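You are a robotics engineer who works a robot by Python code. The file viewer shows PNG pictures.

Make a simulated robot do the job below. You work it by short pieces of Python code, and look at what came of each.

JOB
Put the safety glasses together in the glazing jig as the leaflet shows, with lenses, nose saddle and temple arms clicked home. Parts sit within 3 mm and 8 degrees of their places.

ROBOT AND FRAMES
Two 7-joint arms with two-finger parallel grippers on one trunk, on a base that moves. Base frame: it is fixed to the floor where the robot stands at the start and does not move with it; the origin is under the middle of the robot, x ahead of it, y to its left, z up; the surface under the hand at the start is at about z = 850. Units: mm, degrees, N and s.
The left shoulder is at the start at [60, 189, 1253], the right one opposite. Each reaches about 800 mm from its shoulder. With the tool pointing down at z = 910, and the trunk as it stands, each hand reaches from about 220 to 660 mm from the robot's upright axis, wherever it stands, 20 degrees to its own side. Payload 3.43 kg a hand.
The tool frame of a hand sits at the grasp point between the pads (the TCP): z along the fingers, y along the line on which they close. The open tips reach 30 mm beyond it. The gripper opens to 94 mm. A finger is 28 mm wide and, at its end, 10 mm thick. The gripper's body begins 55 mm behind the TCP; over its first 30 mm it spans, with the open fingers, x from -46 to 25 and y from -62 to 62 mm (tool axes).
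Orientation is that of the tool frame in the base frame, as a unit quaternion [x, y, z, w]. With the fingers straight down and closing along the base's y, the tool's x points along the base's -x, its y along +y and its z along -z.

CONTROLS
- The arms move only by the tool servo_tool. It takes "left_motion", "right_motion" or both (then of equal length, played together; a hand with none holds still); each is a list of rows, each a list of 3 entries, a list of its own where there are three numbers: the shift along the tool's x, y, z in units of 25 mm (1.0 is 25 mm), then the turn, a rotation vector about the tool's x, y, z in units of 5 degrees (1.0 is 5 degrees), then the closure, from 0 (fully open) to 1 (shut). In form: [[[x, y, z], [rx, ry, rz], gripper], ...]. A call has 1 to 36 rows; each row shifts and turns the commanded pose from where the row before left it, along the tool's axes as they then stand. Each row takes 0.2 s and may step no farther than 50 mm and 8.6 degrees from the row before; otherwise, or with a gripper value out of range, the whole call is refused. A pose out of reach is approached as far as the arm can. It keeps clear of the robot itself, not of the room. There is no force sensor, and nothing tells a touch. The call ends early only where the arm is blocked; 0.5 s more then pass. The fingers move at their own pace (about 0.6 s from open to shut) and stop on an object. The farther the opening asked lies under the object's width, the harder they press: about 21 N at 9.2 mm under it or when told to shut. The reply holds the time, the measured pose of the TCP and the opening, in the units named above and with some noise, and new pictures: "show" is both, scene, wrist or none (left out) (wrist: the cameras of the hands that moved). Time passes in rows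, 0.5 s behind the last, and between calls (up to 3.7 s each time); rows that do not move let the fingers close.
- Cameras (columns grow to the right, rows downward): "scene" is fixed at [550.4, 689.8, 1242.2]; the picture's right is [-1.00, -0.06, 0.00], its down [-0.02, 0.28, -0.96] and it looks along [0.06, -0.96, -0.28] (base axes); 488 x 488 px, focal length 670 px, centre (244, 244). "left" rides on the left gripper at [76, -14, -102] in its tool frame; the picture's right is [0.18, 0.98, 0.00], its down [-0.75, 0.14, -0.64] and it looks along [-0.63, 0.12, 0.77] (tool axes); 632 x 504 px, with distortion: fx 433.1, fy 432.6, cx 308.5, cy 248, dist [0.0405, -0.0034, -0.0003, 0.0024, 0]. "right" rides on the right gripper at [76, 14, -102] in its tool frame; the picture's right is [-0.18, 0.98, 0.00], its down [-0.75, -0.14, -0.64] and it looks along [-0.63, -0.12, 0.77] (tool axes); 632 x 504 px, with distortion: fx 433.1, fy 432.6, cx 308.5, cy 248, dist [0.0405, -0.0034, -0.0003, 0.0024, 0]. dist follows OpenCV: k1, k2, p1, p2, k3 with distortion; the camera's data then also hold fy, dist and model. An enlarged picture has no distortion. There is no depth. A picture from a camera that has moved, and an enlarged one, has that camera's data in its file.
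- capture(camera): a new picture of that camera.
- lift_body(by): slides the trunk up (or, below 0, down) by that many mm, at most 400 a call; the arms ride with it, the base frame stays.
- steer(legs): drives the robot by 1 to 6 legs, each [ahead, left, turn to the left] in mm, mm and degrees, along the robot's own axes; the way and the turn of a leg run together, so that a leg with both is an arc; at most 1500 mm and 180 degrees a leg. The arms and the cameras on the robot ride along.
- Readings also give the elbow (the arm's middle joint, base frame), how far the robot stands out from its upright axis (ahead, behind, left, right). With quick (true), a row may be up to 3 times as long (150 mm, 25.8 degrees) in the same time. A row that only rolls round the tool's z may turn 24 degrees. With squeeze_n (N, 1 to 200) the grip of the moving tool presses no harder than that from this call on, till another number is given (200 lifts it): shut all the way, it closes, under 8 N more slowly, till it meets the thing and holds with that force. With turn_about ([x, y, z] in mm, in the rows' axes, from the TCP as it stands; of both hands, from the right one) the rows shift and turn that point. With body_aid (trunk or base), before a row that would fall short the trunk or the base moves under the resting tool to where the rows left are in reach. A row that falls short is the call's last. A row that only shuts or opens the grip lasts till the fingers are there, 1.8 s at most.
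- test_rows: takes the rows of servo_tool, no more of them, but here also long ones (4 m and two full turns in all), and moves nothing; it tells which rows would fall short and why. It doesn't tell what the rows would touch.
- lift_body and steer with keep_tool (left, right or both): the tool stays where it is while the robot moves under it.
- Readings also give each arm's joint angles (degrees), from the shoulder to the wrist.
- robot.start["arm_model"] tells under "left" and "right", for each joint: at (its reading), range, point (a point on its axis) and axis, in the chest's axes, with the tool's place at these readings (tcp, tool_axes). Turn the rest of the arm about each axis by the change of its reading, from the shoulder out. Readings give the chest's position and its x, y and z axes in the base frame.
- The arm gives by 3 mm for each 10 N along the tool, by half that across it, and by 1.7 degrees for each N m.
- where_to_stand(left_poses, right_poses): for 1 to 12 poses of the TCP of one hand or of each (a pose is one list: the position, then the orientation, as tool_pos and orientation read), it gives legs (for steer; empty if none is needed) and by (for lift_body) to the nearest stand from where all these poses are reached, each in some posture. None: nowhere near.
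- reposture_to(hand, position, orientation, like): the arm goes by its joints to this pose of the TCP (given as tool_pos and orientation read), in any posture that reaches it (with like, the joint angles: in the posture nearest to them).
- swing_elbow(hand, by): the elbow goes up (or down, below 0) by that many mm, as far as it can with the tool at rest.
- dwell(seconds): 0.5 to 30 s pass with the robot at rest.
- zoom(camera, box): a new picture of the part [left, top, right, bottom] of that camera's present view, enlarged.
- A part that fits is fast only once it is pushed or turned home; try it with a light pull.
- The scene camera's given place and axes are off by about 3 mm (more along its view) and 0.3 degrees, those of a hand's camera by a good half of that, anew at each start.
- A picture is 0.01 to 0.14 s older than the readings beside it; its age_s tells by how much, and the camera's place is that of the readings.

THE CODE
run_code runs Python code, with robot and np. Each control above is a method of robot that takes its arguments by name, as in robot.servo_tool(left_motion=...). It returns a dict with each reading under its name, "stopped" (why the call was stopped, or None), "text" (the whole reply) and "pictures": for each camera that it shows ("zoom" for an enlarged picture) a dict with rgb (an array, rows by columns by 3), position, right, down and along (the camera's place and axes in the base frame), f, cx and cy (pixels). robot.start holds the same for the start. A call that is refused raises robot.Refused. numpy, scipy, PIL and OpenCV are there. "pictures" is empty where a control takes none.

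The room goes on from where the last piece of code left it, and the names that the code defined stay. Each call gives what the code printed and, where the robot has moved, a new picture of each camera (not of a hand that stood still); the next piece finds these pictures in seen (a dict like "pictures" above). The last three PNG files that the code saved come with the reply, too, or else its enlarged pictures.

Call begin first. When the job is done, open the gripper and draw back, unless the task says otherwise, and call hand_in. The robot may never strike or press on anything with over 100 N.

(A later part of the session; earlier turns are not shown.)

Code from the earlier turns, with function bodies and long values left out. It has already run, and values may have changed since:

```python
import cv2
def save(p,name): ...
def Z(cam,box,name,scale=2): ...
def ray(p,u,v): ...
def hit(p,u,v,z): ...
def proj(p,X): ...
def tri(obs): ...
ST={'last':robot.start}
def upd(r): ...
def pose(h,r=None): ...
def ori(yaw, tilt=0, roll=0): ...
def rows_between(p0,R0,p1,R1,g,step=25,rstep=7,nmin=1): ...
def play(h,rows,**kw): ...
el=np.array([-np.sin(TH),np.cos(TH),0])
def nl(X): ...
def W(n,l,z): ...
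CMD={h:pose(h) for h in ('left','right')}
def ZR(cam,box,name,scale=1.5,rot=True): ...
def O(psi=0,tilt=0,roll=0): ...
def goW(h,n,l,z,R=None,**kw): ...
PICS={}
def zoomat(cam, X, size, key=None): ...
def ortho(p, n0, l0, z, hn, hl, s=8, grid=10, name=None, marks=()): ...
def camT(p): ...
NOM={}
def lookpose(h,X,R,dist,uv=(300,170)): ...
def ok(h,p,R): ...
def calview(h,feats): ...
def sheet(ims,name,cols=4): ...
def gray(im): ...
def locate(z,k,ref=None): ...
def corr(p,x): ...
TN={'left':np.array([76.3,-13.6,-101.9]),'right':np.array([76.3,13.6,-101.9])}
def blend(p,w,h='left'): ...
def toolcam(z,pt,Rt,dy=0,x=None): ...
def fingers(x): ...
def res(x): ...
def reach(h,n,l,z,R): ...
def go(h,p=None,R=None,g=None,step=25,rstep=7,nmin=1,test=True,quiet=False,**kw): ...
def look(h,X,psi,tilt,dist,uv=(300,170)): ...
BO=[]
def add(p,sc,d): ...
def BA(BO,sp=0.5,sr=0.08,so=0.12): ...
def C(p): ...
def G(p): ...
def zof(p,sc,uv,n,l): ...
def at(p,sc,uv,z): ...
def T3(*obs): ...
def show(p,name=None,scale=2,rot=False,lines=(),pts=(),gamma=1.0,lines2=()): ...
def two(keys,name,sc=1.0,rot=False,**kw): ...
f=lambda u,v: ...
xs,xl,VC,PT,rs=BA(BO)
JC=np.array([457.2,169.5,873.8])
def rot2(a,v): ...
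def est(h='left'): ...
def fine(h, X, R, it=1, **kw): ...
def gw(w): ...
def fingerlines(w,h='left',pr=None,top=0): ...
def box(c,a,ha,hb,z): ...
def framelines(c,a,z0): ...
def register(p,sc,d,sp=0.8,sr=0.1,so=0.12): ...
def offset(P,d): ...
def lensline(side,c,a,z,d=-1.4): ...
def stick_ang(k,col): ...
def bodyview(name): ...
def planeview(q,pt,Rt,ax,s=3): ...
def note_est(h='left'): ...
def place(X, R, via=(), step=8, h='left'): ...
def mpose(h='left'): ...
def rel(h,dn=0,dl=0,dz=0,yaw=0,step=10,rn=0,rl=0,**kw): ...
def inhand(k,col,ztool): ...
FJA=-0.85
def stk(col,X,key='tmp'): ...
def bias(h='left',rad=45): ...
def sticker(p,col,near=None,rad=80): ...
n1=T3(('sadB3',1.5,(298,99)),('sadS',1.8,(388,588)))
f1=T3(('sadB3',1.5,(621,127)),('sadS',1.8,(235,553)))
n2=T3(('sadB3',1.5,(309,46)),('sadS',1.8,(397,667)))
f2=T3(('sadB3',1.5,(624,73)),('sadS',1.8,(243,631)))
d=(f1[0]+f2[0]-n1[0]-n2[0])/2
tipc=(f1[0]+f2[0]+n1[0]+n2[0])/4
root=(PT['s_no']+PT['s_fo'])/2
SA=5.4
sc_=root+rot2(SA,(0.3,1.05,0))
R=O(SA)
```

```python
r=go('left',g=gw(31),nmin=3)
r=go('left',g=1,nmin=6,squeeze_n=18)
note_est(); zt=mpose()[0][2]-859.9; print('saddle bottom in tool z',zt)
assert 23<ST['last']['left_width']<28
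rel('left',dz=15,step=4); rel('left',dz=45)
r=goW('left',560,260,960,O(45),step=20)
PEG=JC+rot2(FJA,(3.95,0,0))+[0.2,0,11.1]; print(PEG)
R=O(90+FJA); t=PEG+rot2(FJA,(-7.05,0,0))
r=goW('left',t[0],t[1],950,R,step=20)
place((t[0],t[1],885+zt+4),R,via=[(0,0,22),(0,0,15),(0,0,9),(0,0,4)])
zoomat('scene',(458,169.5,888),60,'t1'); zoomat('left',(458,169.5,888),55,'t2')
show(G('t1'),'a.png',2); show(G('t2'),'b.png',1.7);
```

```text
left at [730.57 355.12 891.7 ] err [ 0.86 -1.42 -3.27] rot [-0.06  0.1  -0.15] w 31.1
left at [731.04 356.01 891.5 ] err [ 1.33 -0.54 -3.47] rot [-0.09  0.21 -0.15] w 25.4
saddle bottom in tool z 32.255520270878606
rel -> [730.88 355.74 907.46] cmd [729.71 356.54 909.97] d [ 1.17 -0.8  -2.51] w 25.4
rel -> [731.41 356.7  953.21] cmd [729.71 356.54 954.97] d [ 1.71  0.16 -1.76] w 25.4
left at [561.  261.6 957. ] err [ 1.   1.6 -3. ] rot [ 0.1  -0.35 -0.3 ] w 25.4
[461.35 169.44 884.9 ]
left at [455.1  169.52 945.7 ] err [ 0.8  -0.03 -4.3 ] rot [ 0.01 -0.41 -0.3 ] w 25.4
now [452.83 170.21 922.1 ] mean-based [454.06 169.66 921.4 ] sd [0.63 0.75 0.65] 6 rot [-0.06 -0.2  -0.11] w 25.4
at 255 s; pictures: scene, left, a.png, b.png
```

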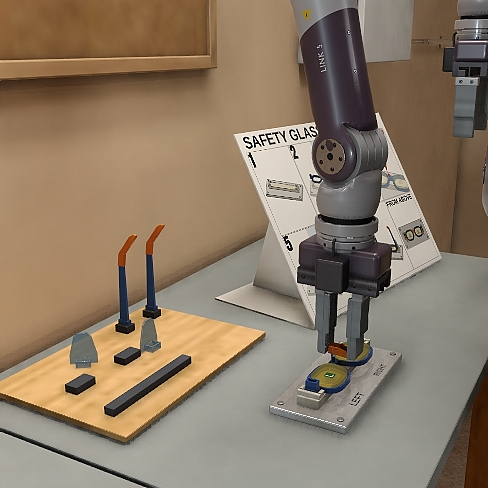

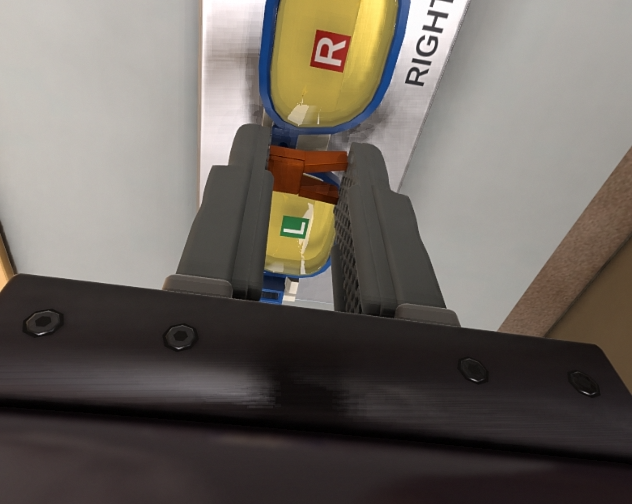

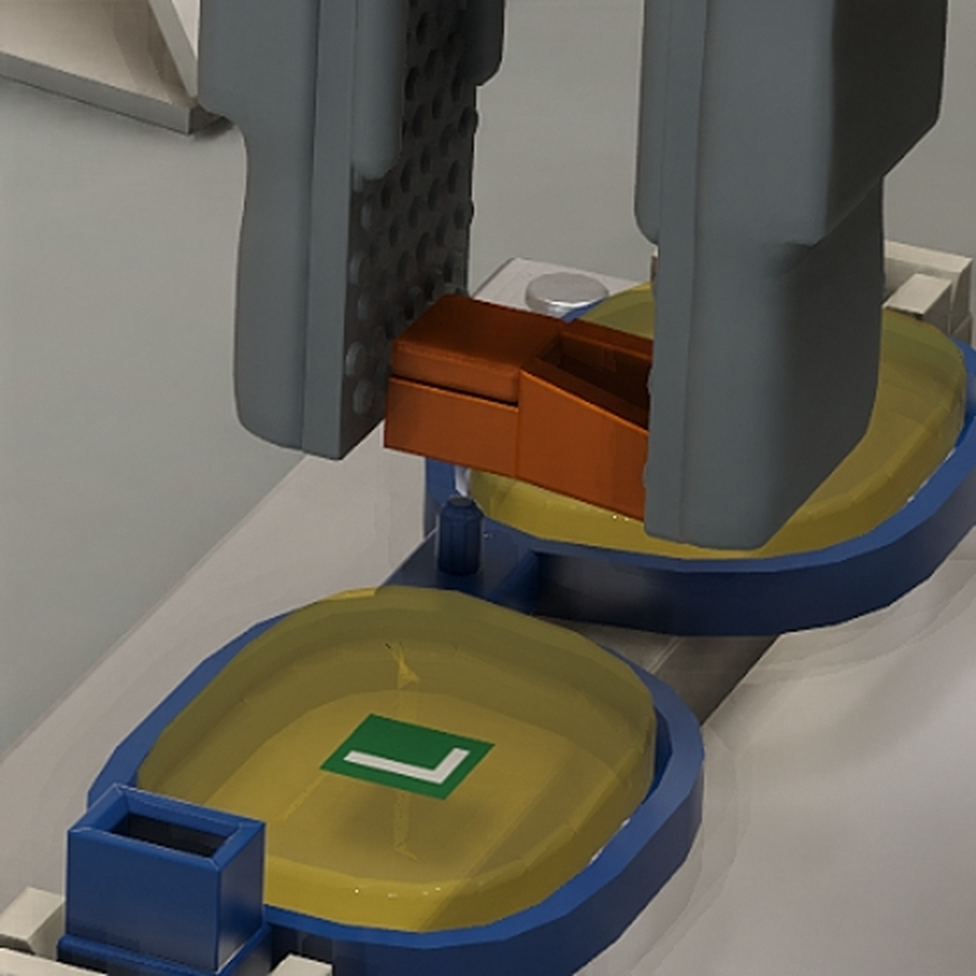

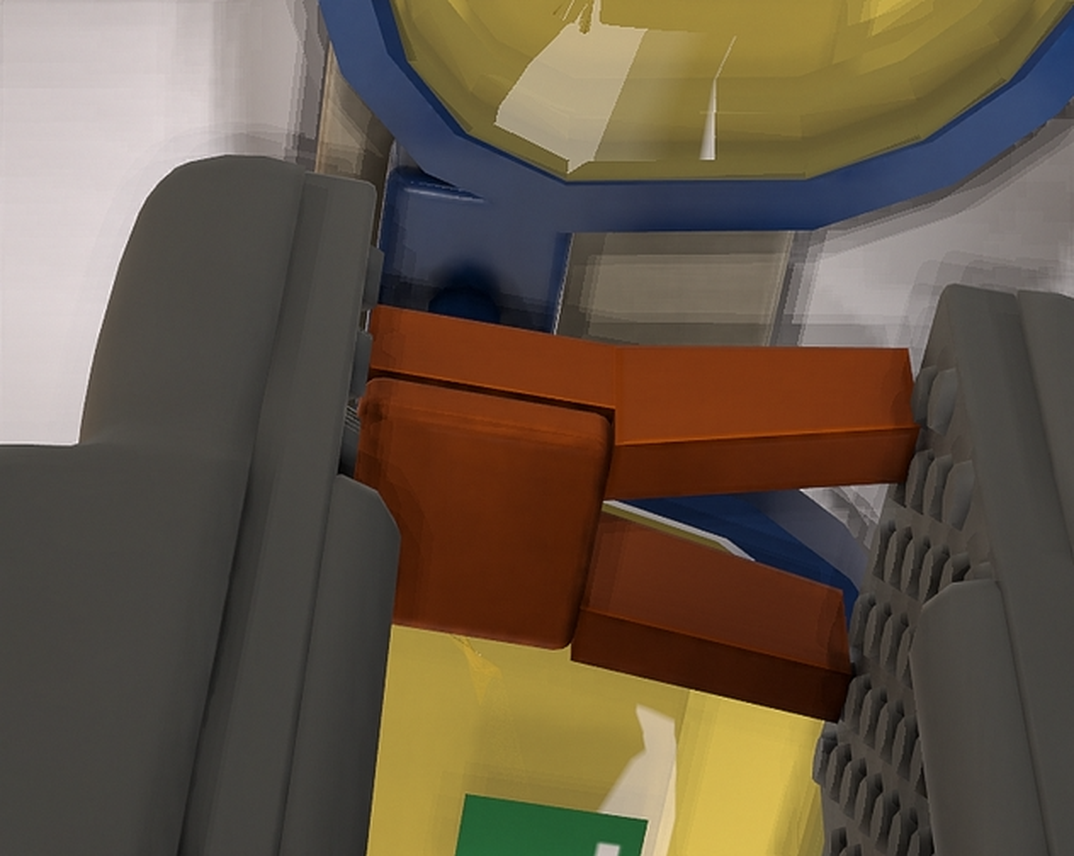

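```python
def stkz(col,X,z=879.95):
    p=zoomat('scene',X,65); uv,h=sticker(p,col,X,70); return nl(hit(G(p),*uv,z))
PT['gj']=stkz('g',(451.8,205,880))
def fullpic(h='left',key='full'):
    fu=dict(robot.capture(camera=h)['pictures'][h]); fu['cam']=h; fu['tool']=pose(h); PICS[key]=fu; return fu
PT['rj']=PT['gj']+rot2(FJA,(0,-71,0)); print(PT['gj'],PT['rj'])
def reg_st(key,cols='gr'):
    d={}
    for col in cols:
        z=zoomat('left',PT[col+'j'],55); uv,h=sticker(z,col,PT[col+'j'],130); d[col+'j']=proj(G(key),hit(G(z),*uv,880))[0]
    register(key,1,d)
reg_st('t2')
A=T3(('t1',2,(521,371)),('t2',1.7,(572,660))); B=T3(('t1',2,(576,319)),('t2',1.7,(612,446))); print(A,B)
A2=T3(('t1',2,(541,357)),('t2',1.7,(582,608))); B2=T3(('t1',2,(562,334)),('t2',1.7,(603,500))); print(A2,B2)
rt=(A[0]+B[0]+A2[0]+B2[0])/4; print('block centre',rt+rot2(FJA,(6,0,0)))
pg=(PT['gj']+PT['rj'])/2+rot2(FJA,(9.85,0,0)); print('peg from stickers',pg,'peg ray',at('t1',2,(461,503),884.75))
```

```text
[451.86 204.91 879.95] [450.81 133.92 879.95]
reg [-0.04 -0.18 -0.16  0.01 -0.02  0.02] res [-0.03 -0.    0.03 -0.  ]
(array([454.36, 175.28, 901.55]), [0.1, 0.1]) (array([454.16, 163.38, 901.52]), [0.05, 0.05])
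(array([454.09, 172.12, 901.65]), [0.17, 0.17]) (array([454.19, 166.38, 901.34]), [0.03, 0.03])
block centre [460.2  169.2  901.51]
peg from stickers [461.18 169.27 879.95] peg ray [461.84 168.35 884.75]
at 255 s; pictures: 774_zoom.png, 776_zoom.png, 778_zoom.png
```

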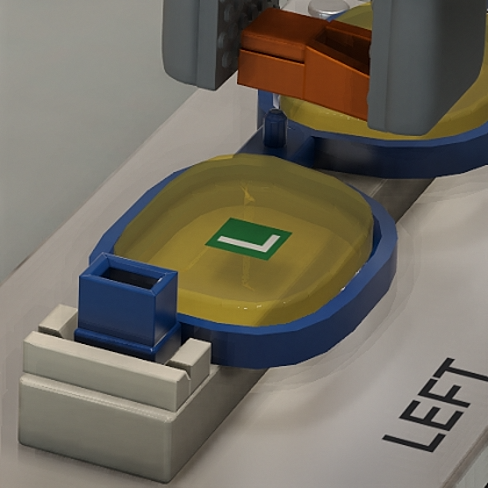

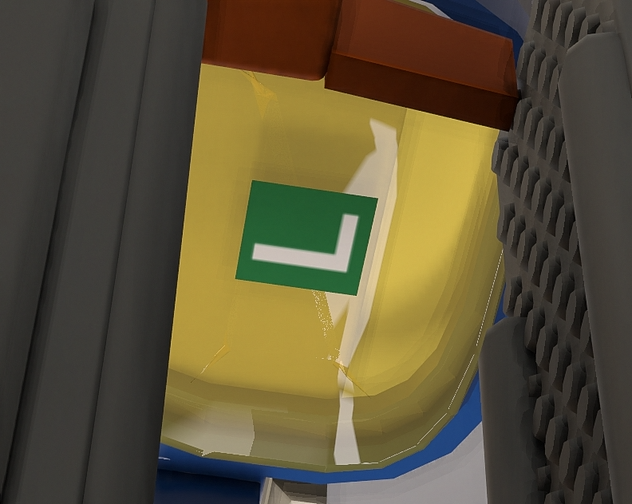

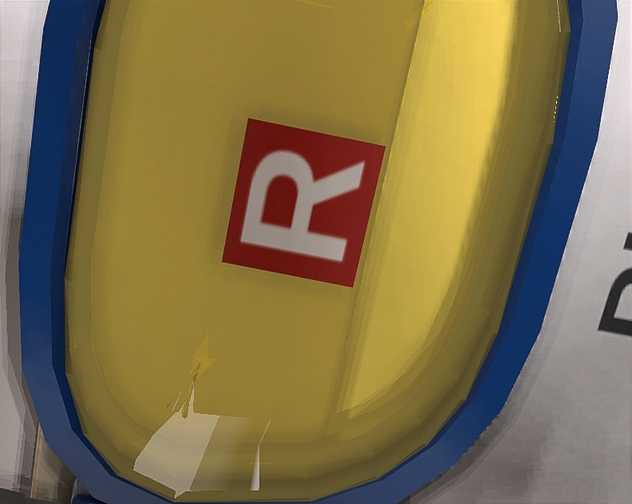

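```python
def gr(p): return np.asarray(p['rgb']).astype(np.float32)
class Track:
    def __init__(s,X,size,P,half=22):
        s.X,s.size,s.P=X,size,np.array(P,float); p=zoomat('scene',X,size); s.q=G(p)
        s.uv=proj(s.q,W(*P))[0]; s.u,s.v=s.uv.round().astype(int); s.h=half
        s.T=gr(p)[s.v-half:s.v+half,s.u-half:s.u+half].copy()
    def __call__(s,key='trk'):
        p=zoomat('scene',s.X,s.size,key); m=cv2.matchTemplate(gr(p),s.T,cv2.TM_CCOEFF_NORMED); _,sc,_,(x,y)=cv2.minMaxLoc(m)
        f=lambda a,b,c:0.5*(a-c)/(a-2*b+c)
        dx=f(*m[y,x-1:x+2]) if 0<x<m.shape[1]-1 else 0; dy=f(*m[y-1:y+2,x]) if 0<y<m.shape[0]-1 else 0
        uv=s.uv+[x+dx+s.h-s.u,y+dy+s.h-s.v]; o,d=ray(G(p),*uv); tt=(s.P[1]-o@el)/(d@el)
        return (nl(o+tt*d)-s.P).round(2),round(sc,2)
trk=Track((458,169.5,888),60,(457,175.3,898),24)
rel('left',dn=1.2,dz=-5.3,step=1.5); print(trk('t1'))
zoomat('left',(458,169.5,888),55,'t2'); reg_st('t2')
two(['t1','t2'],'a.png',1.6)
```

```text
rel -> [453.69 169.59 916.04] cmd [454.12 168.47 919.  ] d [-0.43  1.13 -2.96] w 25.4
(array([ 0.79,  0.  , -5.47]), 0.94)
reg [-0.28  0.25 -0.24 -0.01 -0.03  0.02] res [-0.04  0.01  0.03 -0.01]
at 256 s; pictures: scene, left
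```

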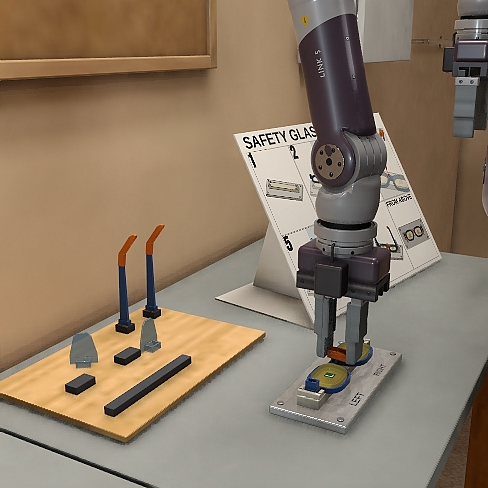

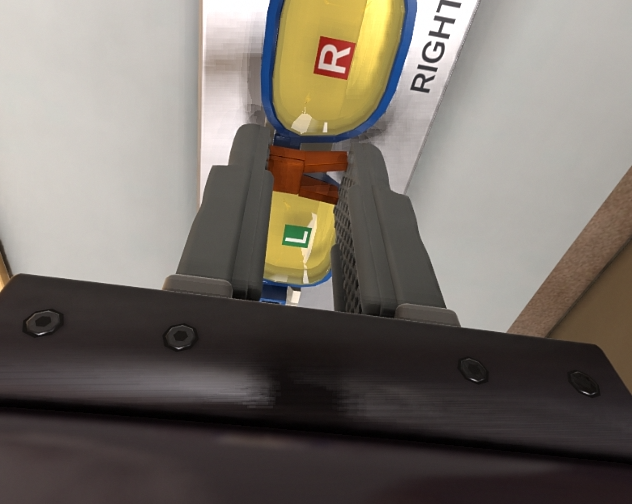

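```python
rel('left',dn=0.35,dz=-1.2,nmin=2); print(trk('t1'))
for i in range(4):
    rel('left',dz=-1.3,nmin=2); print(trk('t1'))
zoomat('left',(458,169.5,885),55,'t2')
two(['t1','t2'],'a.png',1.4)
```

```text
rel -> [455.5  170.46 915.27] cmd [454.47 168.47 917.8 ] d [ 1.03  2.   -2.53] w 25.4
(array([ 1.49,  0.  , -7.69]), 0.96)
rel -> [454.51 168.45 913.65] cmd [454.47 168.47 916.5 ] d [ 0.04 -0.01 -2.85] w 25.4
(array([ 1.47,  0.  , -7.71]), 0.92)
rel -> [453.62 169.4  912.2 ] cmd [454.47 168.47 915.2 ] d [-0.85  0.94 -3.  ] w 25.4
(array([ 1.05,  0.  , -8.88]), 0.93)
rel -> [455.57 169.24 911.22] cmd [454.47 168.47 913.9 ] d [ 1.09  0.77 -2.68] w 25.4
(array([  1.39,   0.  , -10.25]), 0.88)
rel -> [455.08 169.33 910.91] cmd [454.47 168.47 912.6 ] d [ 0.6   0.87 -1.69] w 25.4
(array([  0.98,   0.  , -10.88]), 0.72)
at 261 s; pictures: scene, left, a.png
```

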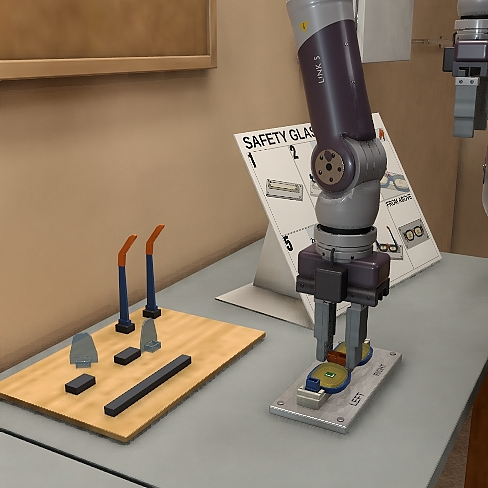

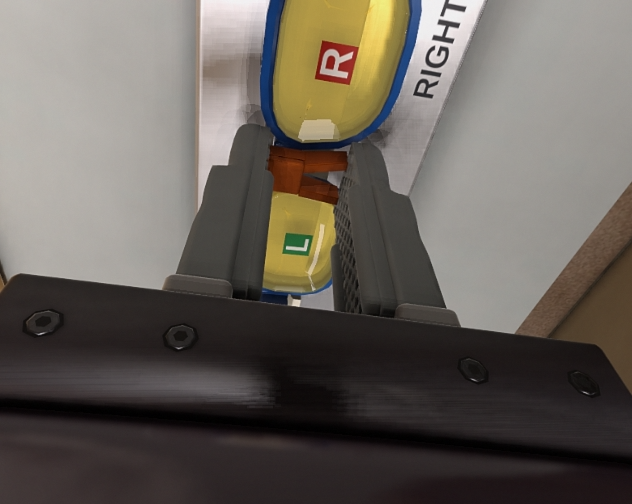

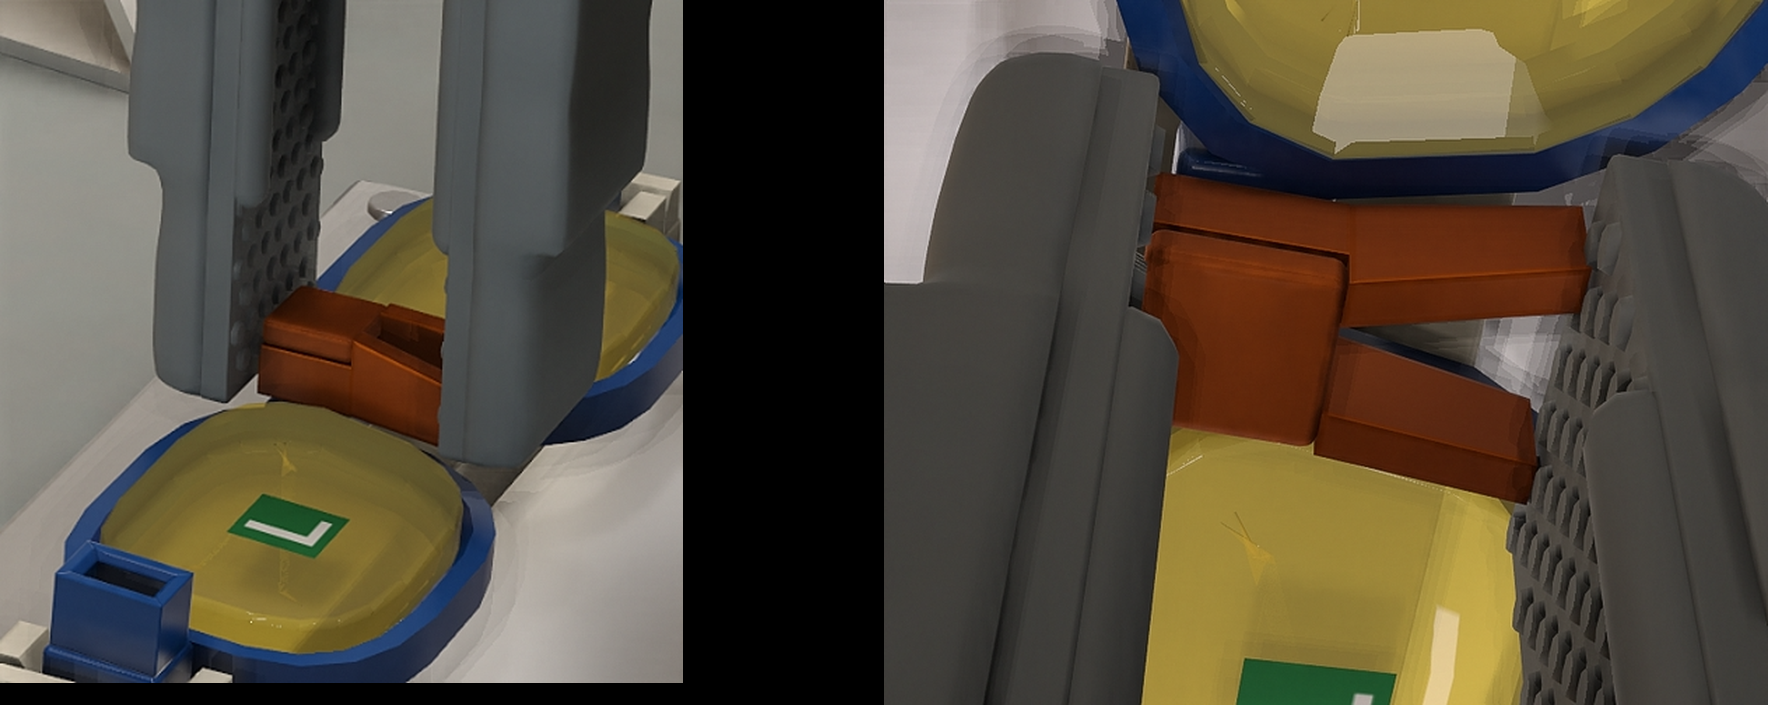

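```python
for i in range(3):
    rel('left',dz=-1.2,nmin=2); print(trk('t1'))
zoomat('left',(458,169.5,885),55,'t2')
two(['t1','t2'],'a.png',1.4)
```

```text
rel -> [455.17 169.9  910.79] cmd [454.47 168.47 911.4 ] d [ 0.7   1.43 -0.61] w 25.4
(array([  1.18,  -0.  , -11.32]), 0.7)
rel -> [454.91 169.86 910.44] cmd [454.47 168.47 910.2 ] d [0.44 1.39 0.24] w 25.4
(array([  1.12,   0.  , -12.23]), 0.62)
rel -> [454.89 169.88 910.42] cmd [454.47 168.47 909.  ] d [0.42 1.41 1.42] w 25.4
(array([  1.23,   0.  , -12.23]), 0.63)
at 262 s; pictures: scene, a.png
```

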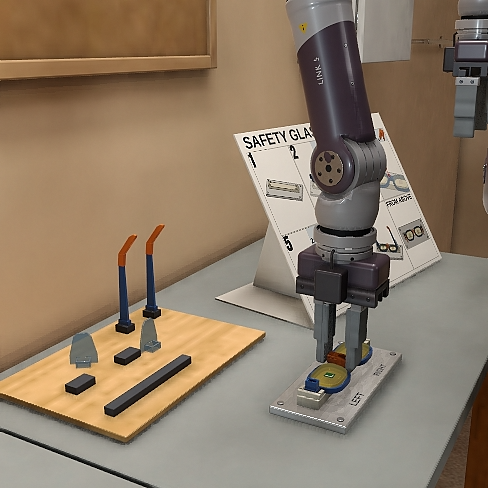

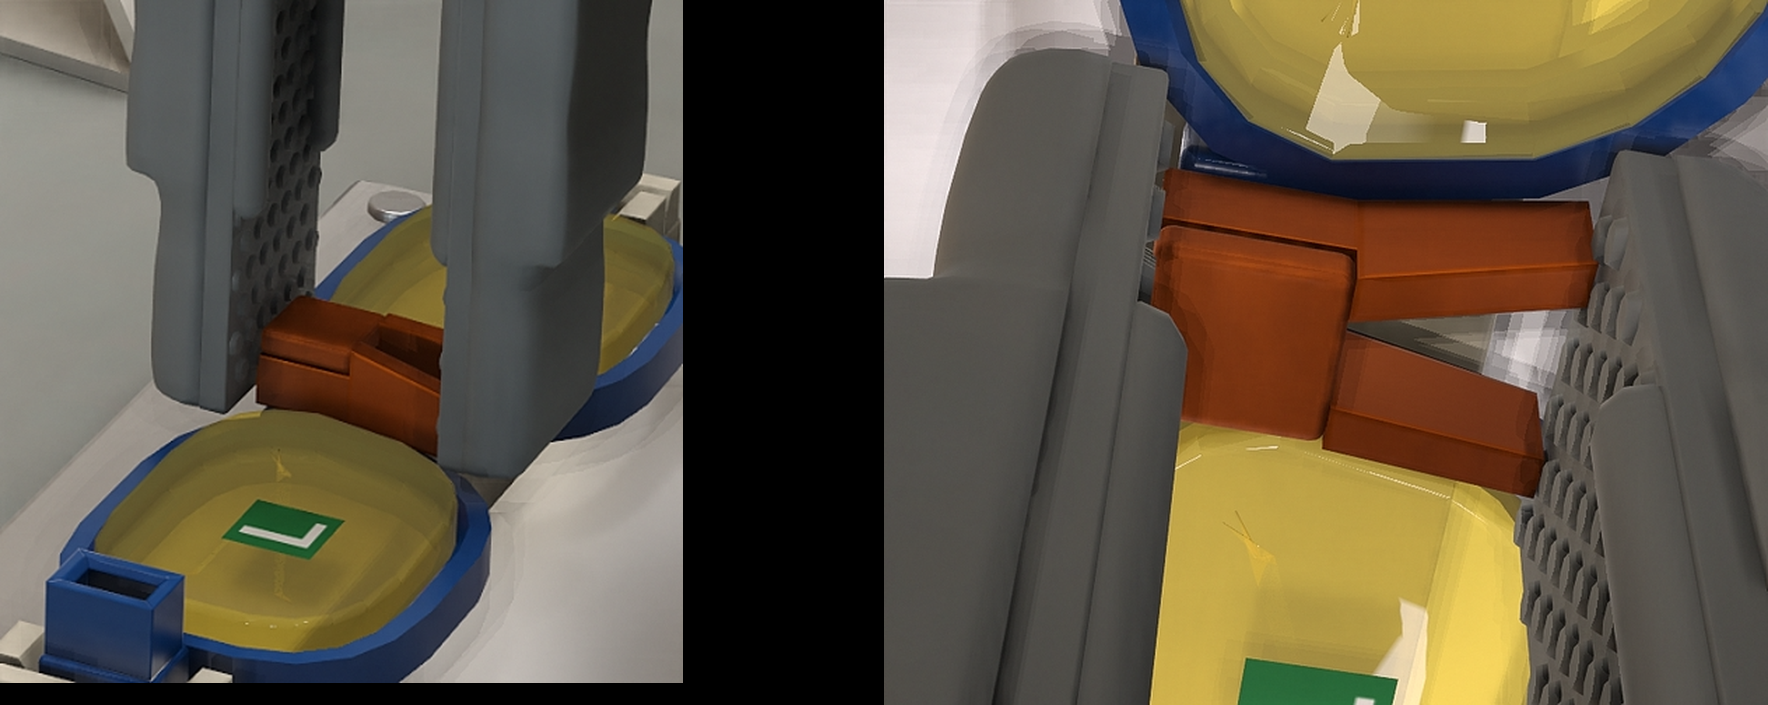

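```python
rel('left',dz=-2,step=1); print(trk('t1'))
rel('left',dz=6,step=1.5); print(trk('t1'),stk('g',(451.7,205,881)))
rel('left',dz=2.6,step=0.9); print(trk('t2'),stk('g',(451.7,205,881)))
two(['t1','t2'],'a.png',1.4)
```

```text
rel -> [454.82 170.21 910.25] cmd [454.47 168.47 907.  ] d [0.34 1.75 3.25] w 25.4
(array([  1.23,   0.  , -12.24]), 0.63)
rel -> [455.46 169.55 911.1 ] cmd [454.47 168.47 913.  ] d [ 0.98  1.08 -1.9 ] w 25.4
(array([  1.27,  -0.  , -11.68]), 0.66) [451.94 205.   880.67]
rel -> [454.76 170.18 913.54] cmd [454.47 168.47 915.6 ] d [ 0.29  1.72 -2.06] w 25.4
(array([ 1.41,  0.  , -9.17]), 0.63) [451.98 205.   883.21]
at 265 s; pictures: scene, left, a.png
```

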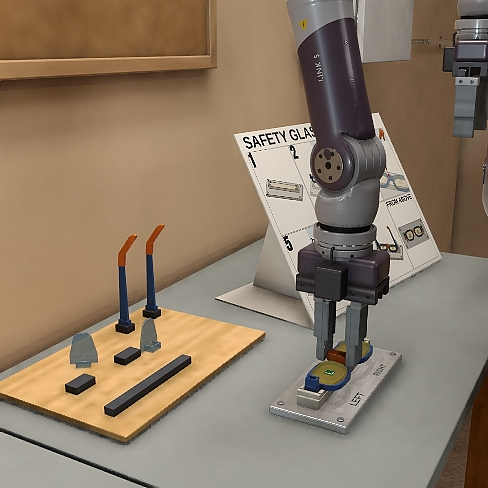

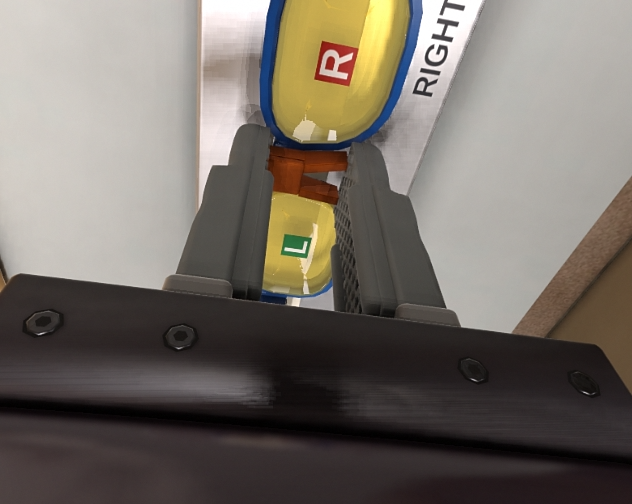

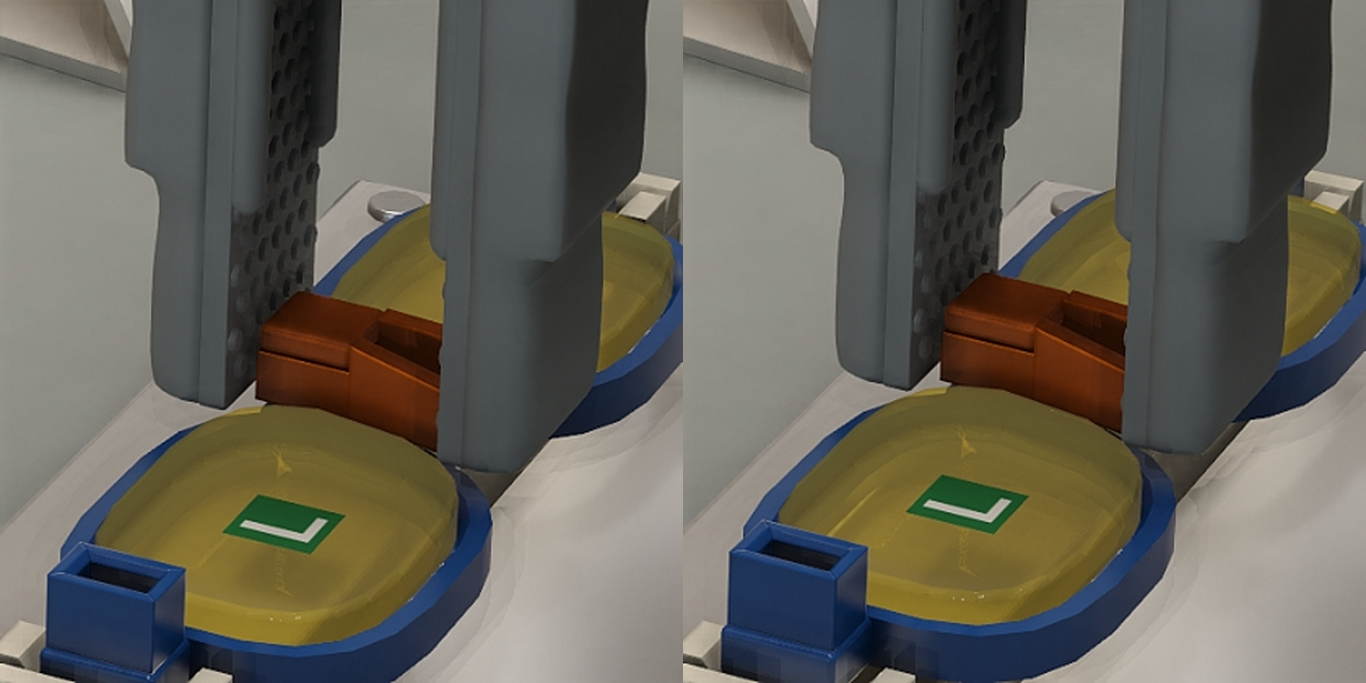

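```python
rel('left',dz=-3.0,step=0.9); print(stk('g',(451.7,205,881)))
r=go('left',g=gw(42),nmin=5); assert ST['last']['left_width']>38
rel('left',dz=60,step=8); print(stk('g',(451.7,205,881)),stk('r',(450.65,133.95,881)))
r=goW('left',580,220,1000,O(0,0),g=0)
look('left',(695,214,875),0,0,220,(300,150)); zoomat('left',(695,214,878),70,'sh2A')
zoomat('scene',(695,214,878),60,'sh2S'); zoomat('scene',(742,290,878),60,'sh1S')
two(['sh2A','sh2_3'],'a.png',1.4); two(['sh2S','sh1S'],'b.png',1.8)
```

```text
rel -> [454.07 170.13 910.6 ] cmd [454.47 168.47 912.6 ] d [-0.4   1.66 -2.  ] w 25.4
[451.89 205.   881.38]
left at [453.95 169.86 910.  ] err [-0.53  1.39 -2.6 ] rot [-0.01 -0.18 -0.27] w 41.6
rel -> [454.75 168.87 970.06] cmd [454.47 168.47 972.6 ] d [ 0.28  0.41 -2.54] w 41.6
[451.84 205.   879.98] [450.82 133.95 880.07]
left at [580.89 221.33 997.5 ] err [ 0.89  1.33 -2.5 ] rot [-0.02  0.11 -0.65] w 94.0
left at [669.85 212.5  967.5 ] err [-1.02 -0.53 -1.66] rot [-0.02  0.11 -0.29] w 94.0
at 274 s; pictures: scene, left, a.png, b.png
```

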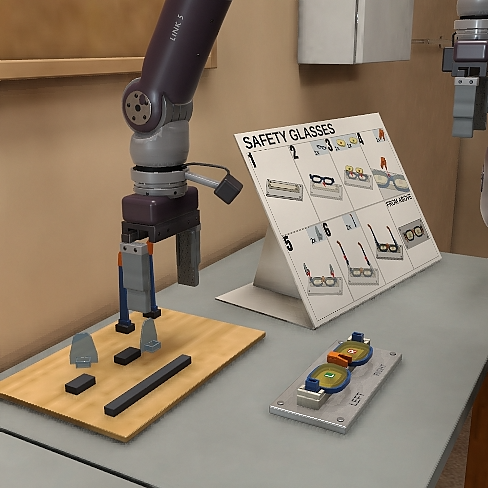

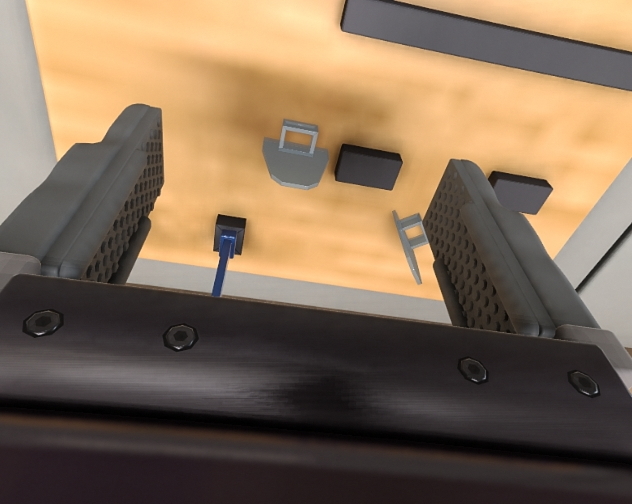

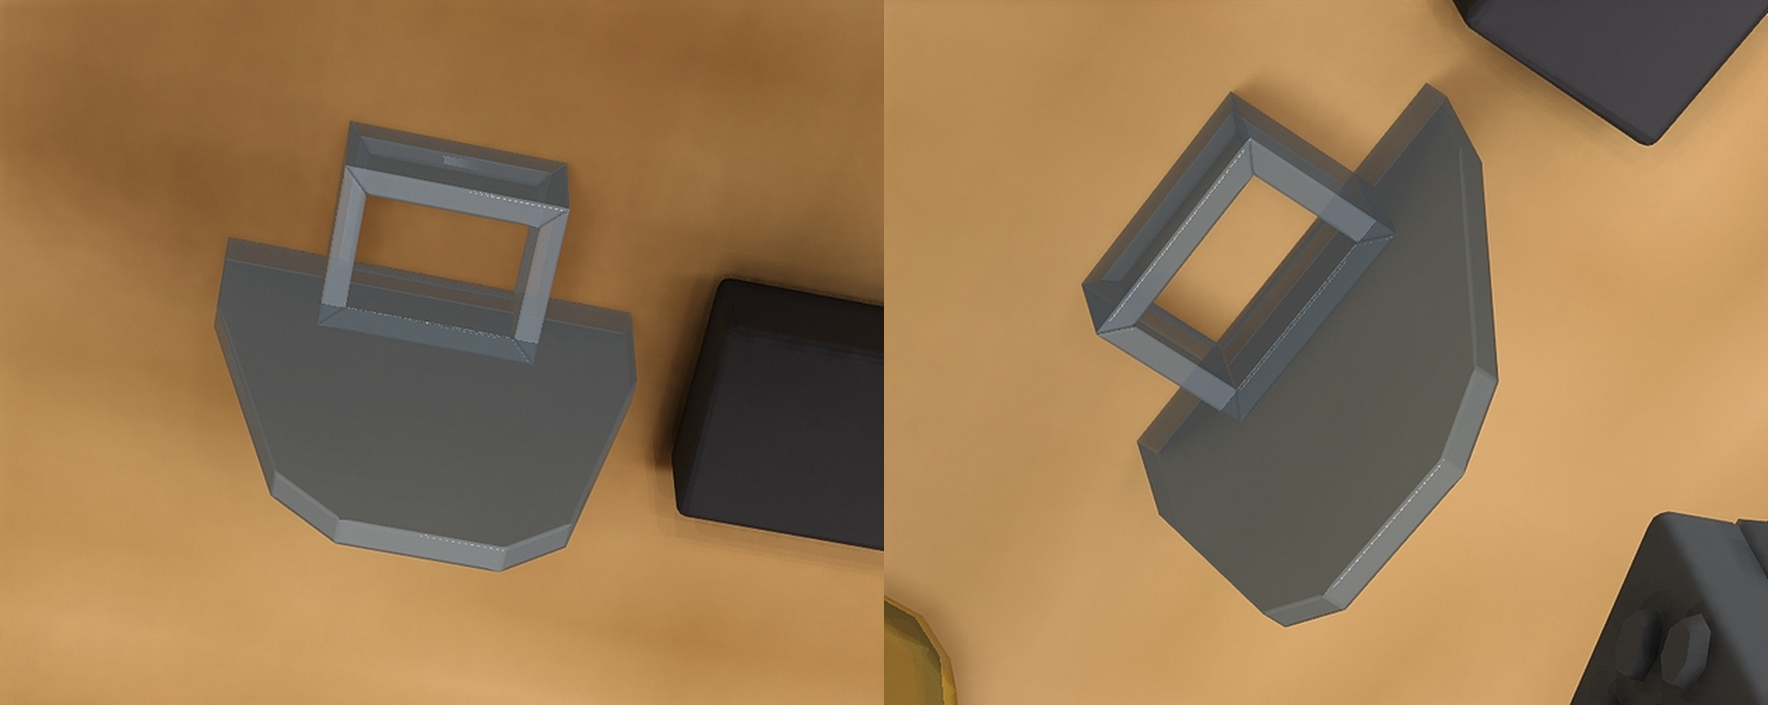

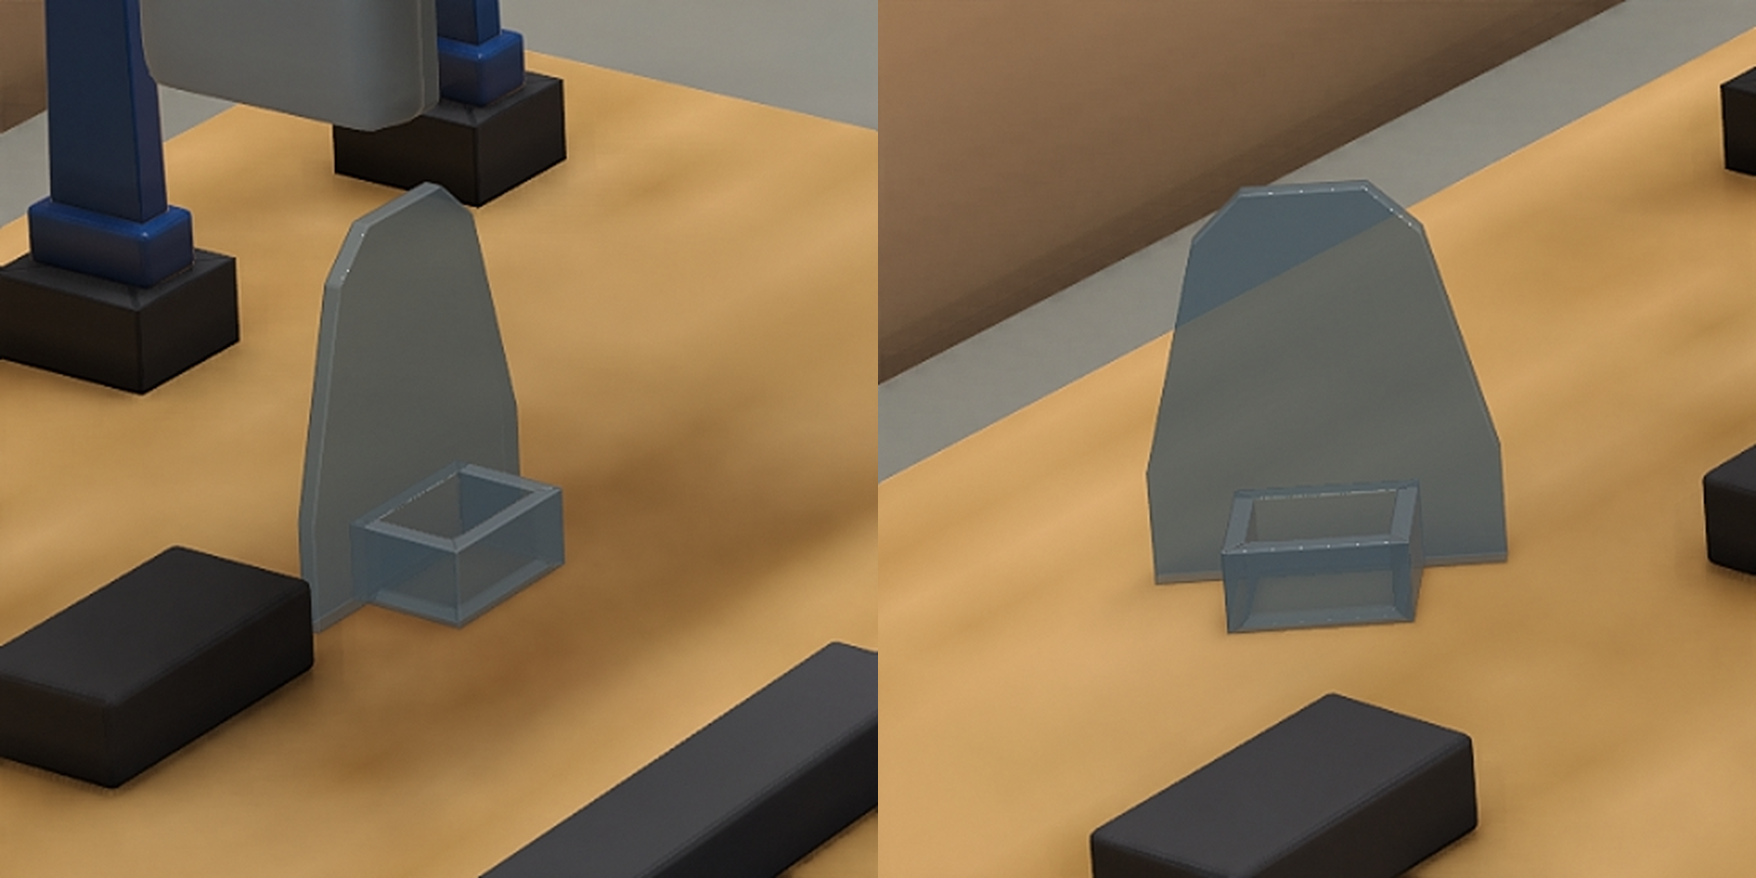

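```python
add('sh2A',1.4,dict(h2fa=(346,166),h2fb=(569,209),h2bb=(533,364),h2ba=(319,324),h2la=(350,121),h2lb=(567,163),h2ta=(339,520),h2tb=(505,550),h2ua=(336,543),h2ub=(500,572)))
add('sh2_3',1.4,dict(h2fb=(366,138),h2fa=(213,333),h2ba=(356,420),h2bb=(510,235),h2lb=(348,92),h2la=(199,285),h2tb=(559,459),h2ta=(441,598),h2ub=(580,473),h2ua=(462,609)))
add('sh2S',1.8,dict(h2fb=(456,551),h2fa=(563,488),h2bb=(351,526),h2ba=(463,463),h2lb=(459,627),h2la=(564,562),h2tb=(368,225),h2ta=(440,186),h2ub=(355,222),h2ua=(427,183)))
add('sh1A',1.3,dict(h1fa=(437,133),h1fb=(563,319),h1bb=(428,385),h1ba=(296,209),h1la=(456,91),h1lb=(577,272),h1ta=(335,556),h1ua=(317,567),h1tb=(392,571),h1ub=(373,582)))
add('sh1B',1.3,dict(h1fa=(244,232),h1fb=(428,159),h1bb=(500,272),h1ba=(322,343),h1la=(252,172),h1lb=(431,100),h1ta=(317,577),h1tb=(450,531),h1ua=(328,594),h1ub=(462,547)))
add('sh1S',1.8,dict(h1fb=(344,552),h1fa=(534,542),h1ba=(541,481),h1bb=(357,489),h1lb=(350,633),h1la=(536,620),h1tb=(363,196),h1ta=(487,189)))
SH={}
for s in '12':
    for k in ('fa','fb','bb','ba','la','lb','ta','tb','ua','ub'):
        k='h'+s+k; X,e=tri([(G(p),*uv) for p,kk,uv in BO if kk==k]); PT[k]=nl(X); print(k,PT[k],e)
    P=lambda k:PT['h'+s+k]
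    cen=np.mean([P(k) for k in ('fa','fb','bb','ba')],0); top=np.mean([P(k) for k in ('ta','tb','ua','ub')],0)
    d=P('fb')-P('fa')+P('bb')-P('ba')+P('lb')-P('la')+P('tb')-P('ta')+P('ub')-P('ua'); ang=np.degrees(np.arctan2(d[1],d[0]))
    SH[s]=(cen,top,ang); print('collar',cen,'plate top',top,'angle',ang,'size',np.linalg.norm(P('fb')-P('fa')),np.linalg.norm(P('fb')-P('bb')),'offset',rot2(-ang,top-cen))
```

```text
h1fa [729.44 291.04 868.86] [0.35, 0.34, 0.24]
h1fb [743.87 301.61 868.89] [0.27, 0.33, 0.38]
h1bb [751.86 290.8  869.13] [0.32, 0.38, 0.49]
h1ba [737.72 280.13 869.01] [0.42, 0.54, 0.56]
h1la [729.5  291.13 860.46] [0.41, 0.42, 0.41]
h1lb [743.89 301.5  860.15] [0.3, 0.37, 0.46]
h1ta [739.04 289.63 906.63] [5.75, 1.2, 5.1]
h1tb [747.42 293.5  903.37] [1.24, 1.12, 1.36]
h1ua [739.82 292.77 914.15] [1.62, 1.62]
h1ub [748.3  293.35 905.76] [0.54, 0.54]
collar [740.72 290.9  868.97] plate top [743.64 292.31 907.47] angle 31.086683437876005 size 17.89096506475595 13.443282642340415 offset [ 3.23 -0.3  38.5 ]
h2fa [686.01 205.17 869.3 ] [0.17, 0.22, 0.08]
h2fb [686.51 222.93 869.35] [0.14, 0.19, 0.15]
h2bb [700.3  222.48 868.98] [0.18, 0.13, 0.05]
h2ba [699.52 204.82 869.16] [0.35, 0.28, 0.4]
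h2la [686.08 205.19 860.88] [0.19, 0.19, 0.17]
h2lb [686.51 222.97 860.89] [0.15, 0.15, 0.14]
h2ta [698.3  207.58 901.42] [0.1, 0.16, 0.14]
h2tb [698.44 219.74 901.59] [0.18, 0.24, 0.08]
h2ua [700.07 207.61 901.46] [0.16, 0.18, 0.03]
h2ub [700.27 219.66 901.58] [0.22, 0.2, 0.05]
collar [693.08 213.85 869.2 ] plate top [699.27 213.65 901.51] angle 88.48808051230307 size 17.76414496428788 13.798536352737543 offset [-0.04 -6.19 32.31]
at 274 s; pictures: none, as the robot has not moved
```

```python
a=36.3; pc=np.array([740.72,290.9,0])+rot2(a,(0,-6.0,0)); print(pc); R=O(a)
r=go('left',CMD['left'][0]+W(-20,40,15),g=gw(18))
r=goW('left',pc[0],pc[1],975,R,g=gw(18))
place((pc[0],pc[1],912),R,via=[(0,0,42),(0,0,32),(0,0,22),(0,0,12),(0,0,5)])
zoomat('scene',(pc[0],pc[1],885),65,'t1'); zoomat('left',(pc[0],pc[1],885),60,'t2'); two(['t1','t2'],'a.png',1.3,lines=fingerlines(18,pr=mpose()))
```

```text
[744.27 286.06   0.  ]
left at [651.12 253.86 981.5 ] err [ 0.24  0.83 -2.66] rot [-0.36  0.04 -0.54] w 54.2
left at [744.99 285.39 971.9 ] err [ 0.72 -0.68 -3.1 ] rot [ 0.16 -0.04 -0.39] w 18.4
now [744.68 286.2  911.  ] mean-based [744.34 286.09 911.83] sd [0.46 0.56 0.62] 6 rot [ 0.02  0.05 -0.07] w 18.4
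at 282 s; pictures: scene, left, a.png
```

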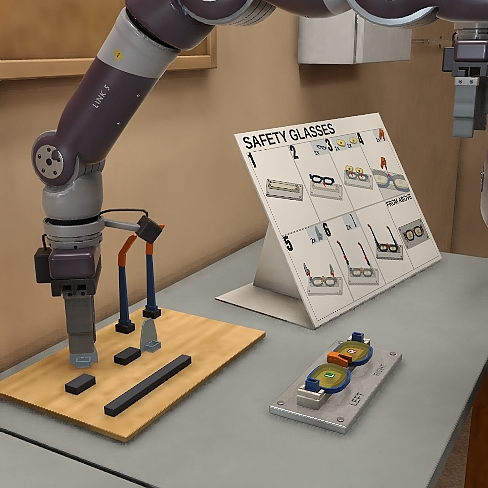

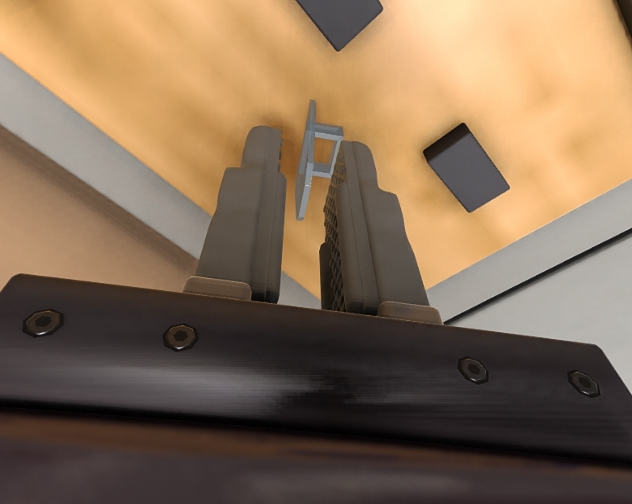

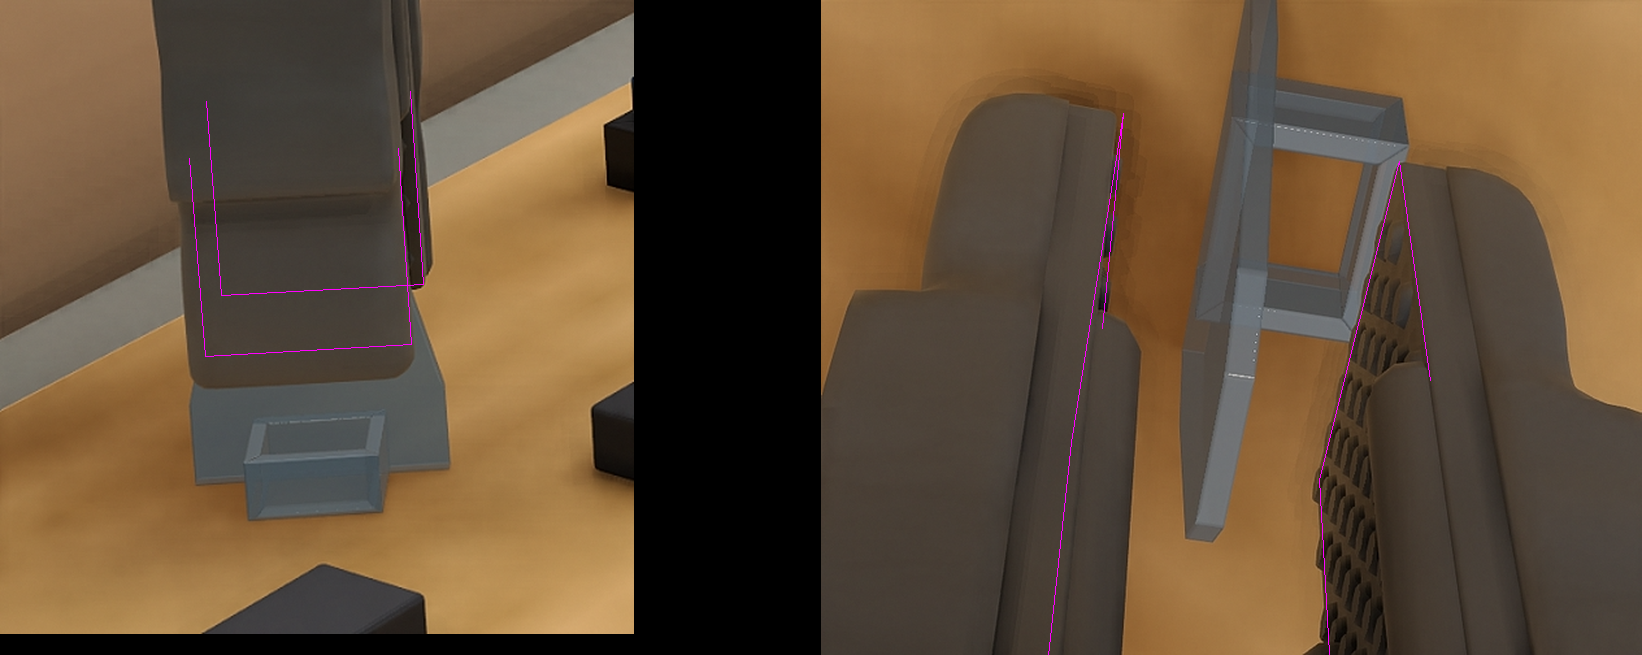

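```python
def tcam(k):
    p=PICS[k]; cc,Rc=camT(p); Rt=Rc*NOM['left'][1].inv(); pt=cc-Rt.apply(TN['left']); return toolcam(p,pt,Rt)
def tl(k,sc,uv,z): return hit(tcam(k),uv[0]/sc,uv[1]/sc,z)
zt=mpose()[0][2]
A=tl('t2',1.3,(1241-821,376),zt-901.3); B=tl('t2',1.3,(1210-821,524),zt-901.3); print(A,B)
print(tl('t2',1.3,(1408-821,146),zt-869),tl('t2',1.3,(1232-821,118),zt-869))
y=(A[1]+B[1])/2; o=rot2(a,(0,y,0)); 
if abs(y)>0.25: rel('left',dn=o[0],dl=o[1],nmin=2)
r=go('left',g=gw(8),nmin=4)
r=go('left',g=1,nmin=6,squeeze_n=12)
note_est(); zt=mpose()[0][2]-860.4; print('bottom in tool',zt)
rel('left',dz=12,step=3); rel('left',dz=35)
X=nl(mpose()[0]); zoomat('scene',X-[0,0,35],65,'t1'); zoomat('left',X-[0,0,35],60,'t2'); two(['t1','t2'],'a.png',1.3)
```

```text
[ 5.38  0.11 10.53] [-6.64  0.17 10.53]
[ 8.38 12.7  42.83] [ 8.17 -1.03 42.83]
left at [744.4  285.22 910.4 ] err [ 1.38 -0.54 -3.25] rot [-0.17  0.04 -0.34] w 7.3
left at [744.01 285.59 910.5 ] err [ 0.99 -0.17 -3.15] rot [-0.06 -0.15 -0.34] w 1.3
bottom in tool 51.30760354506231
rel -> [743.84 286.35 923.5 ] cmd [743.03 285.76 925.65] d [ 0.82  0.59 -2.15] w 1.3
rel -> [743.4  286.23 958.8 ] cmd [743.03 285.76 960.65] d [ 0.38  0.46 -1.85] w 1.3
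at 287 s; pictures: scene, left, a.png
```

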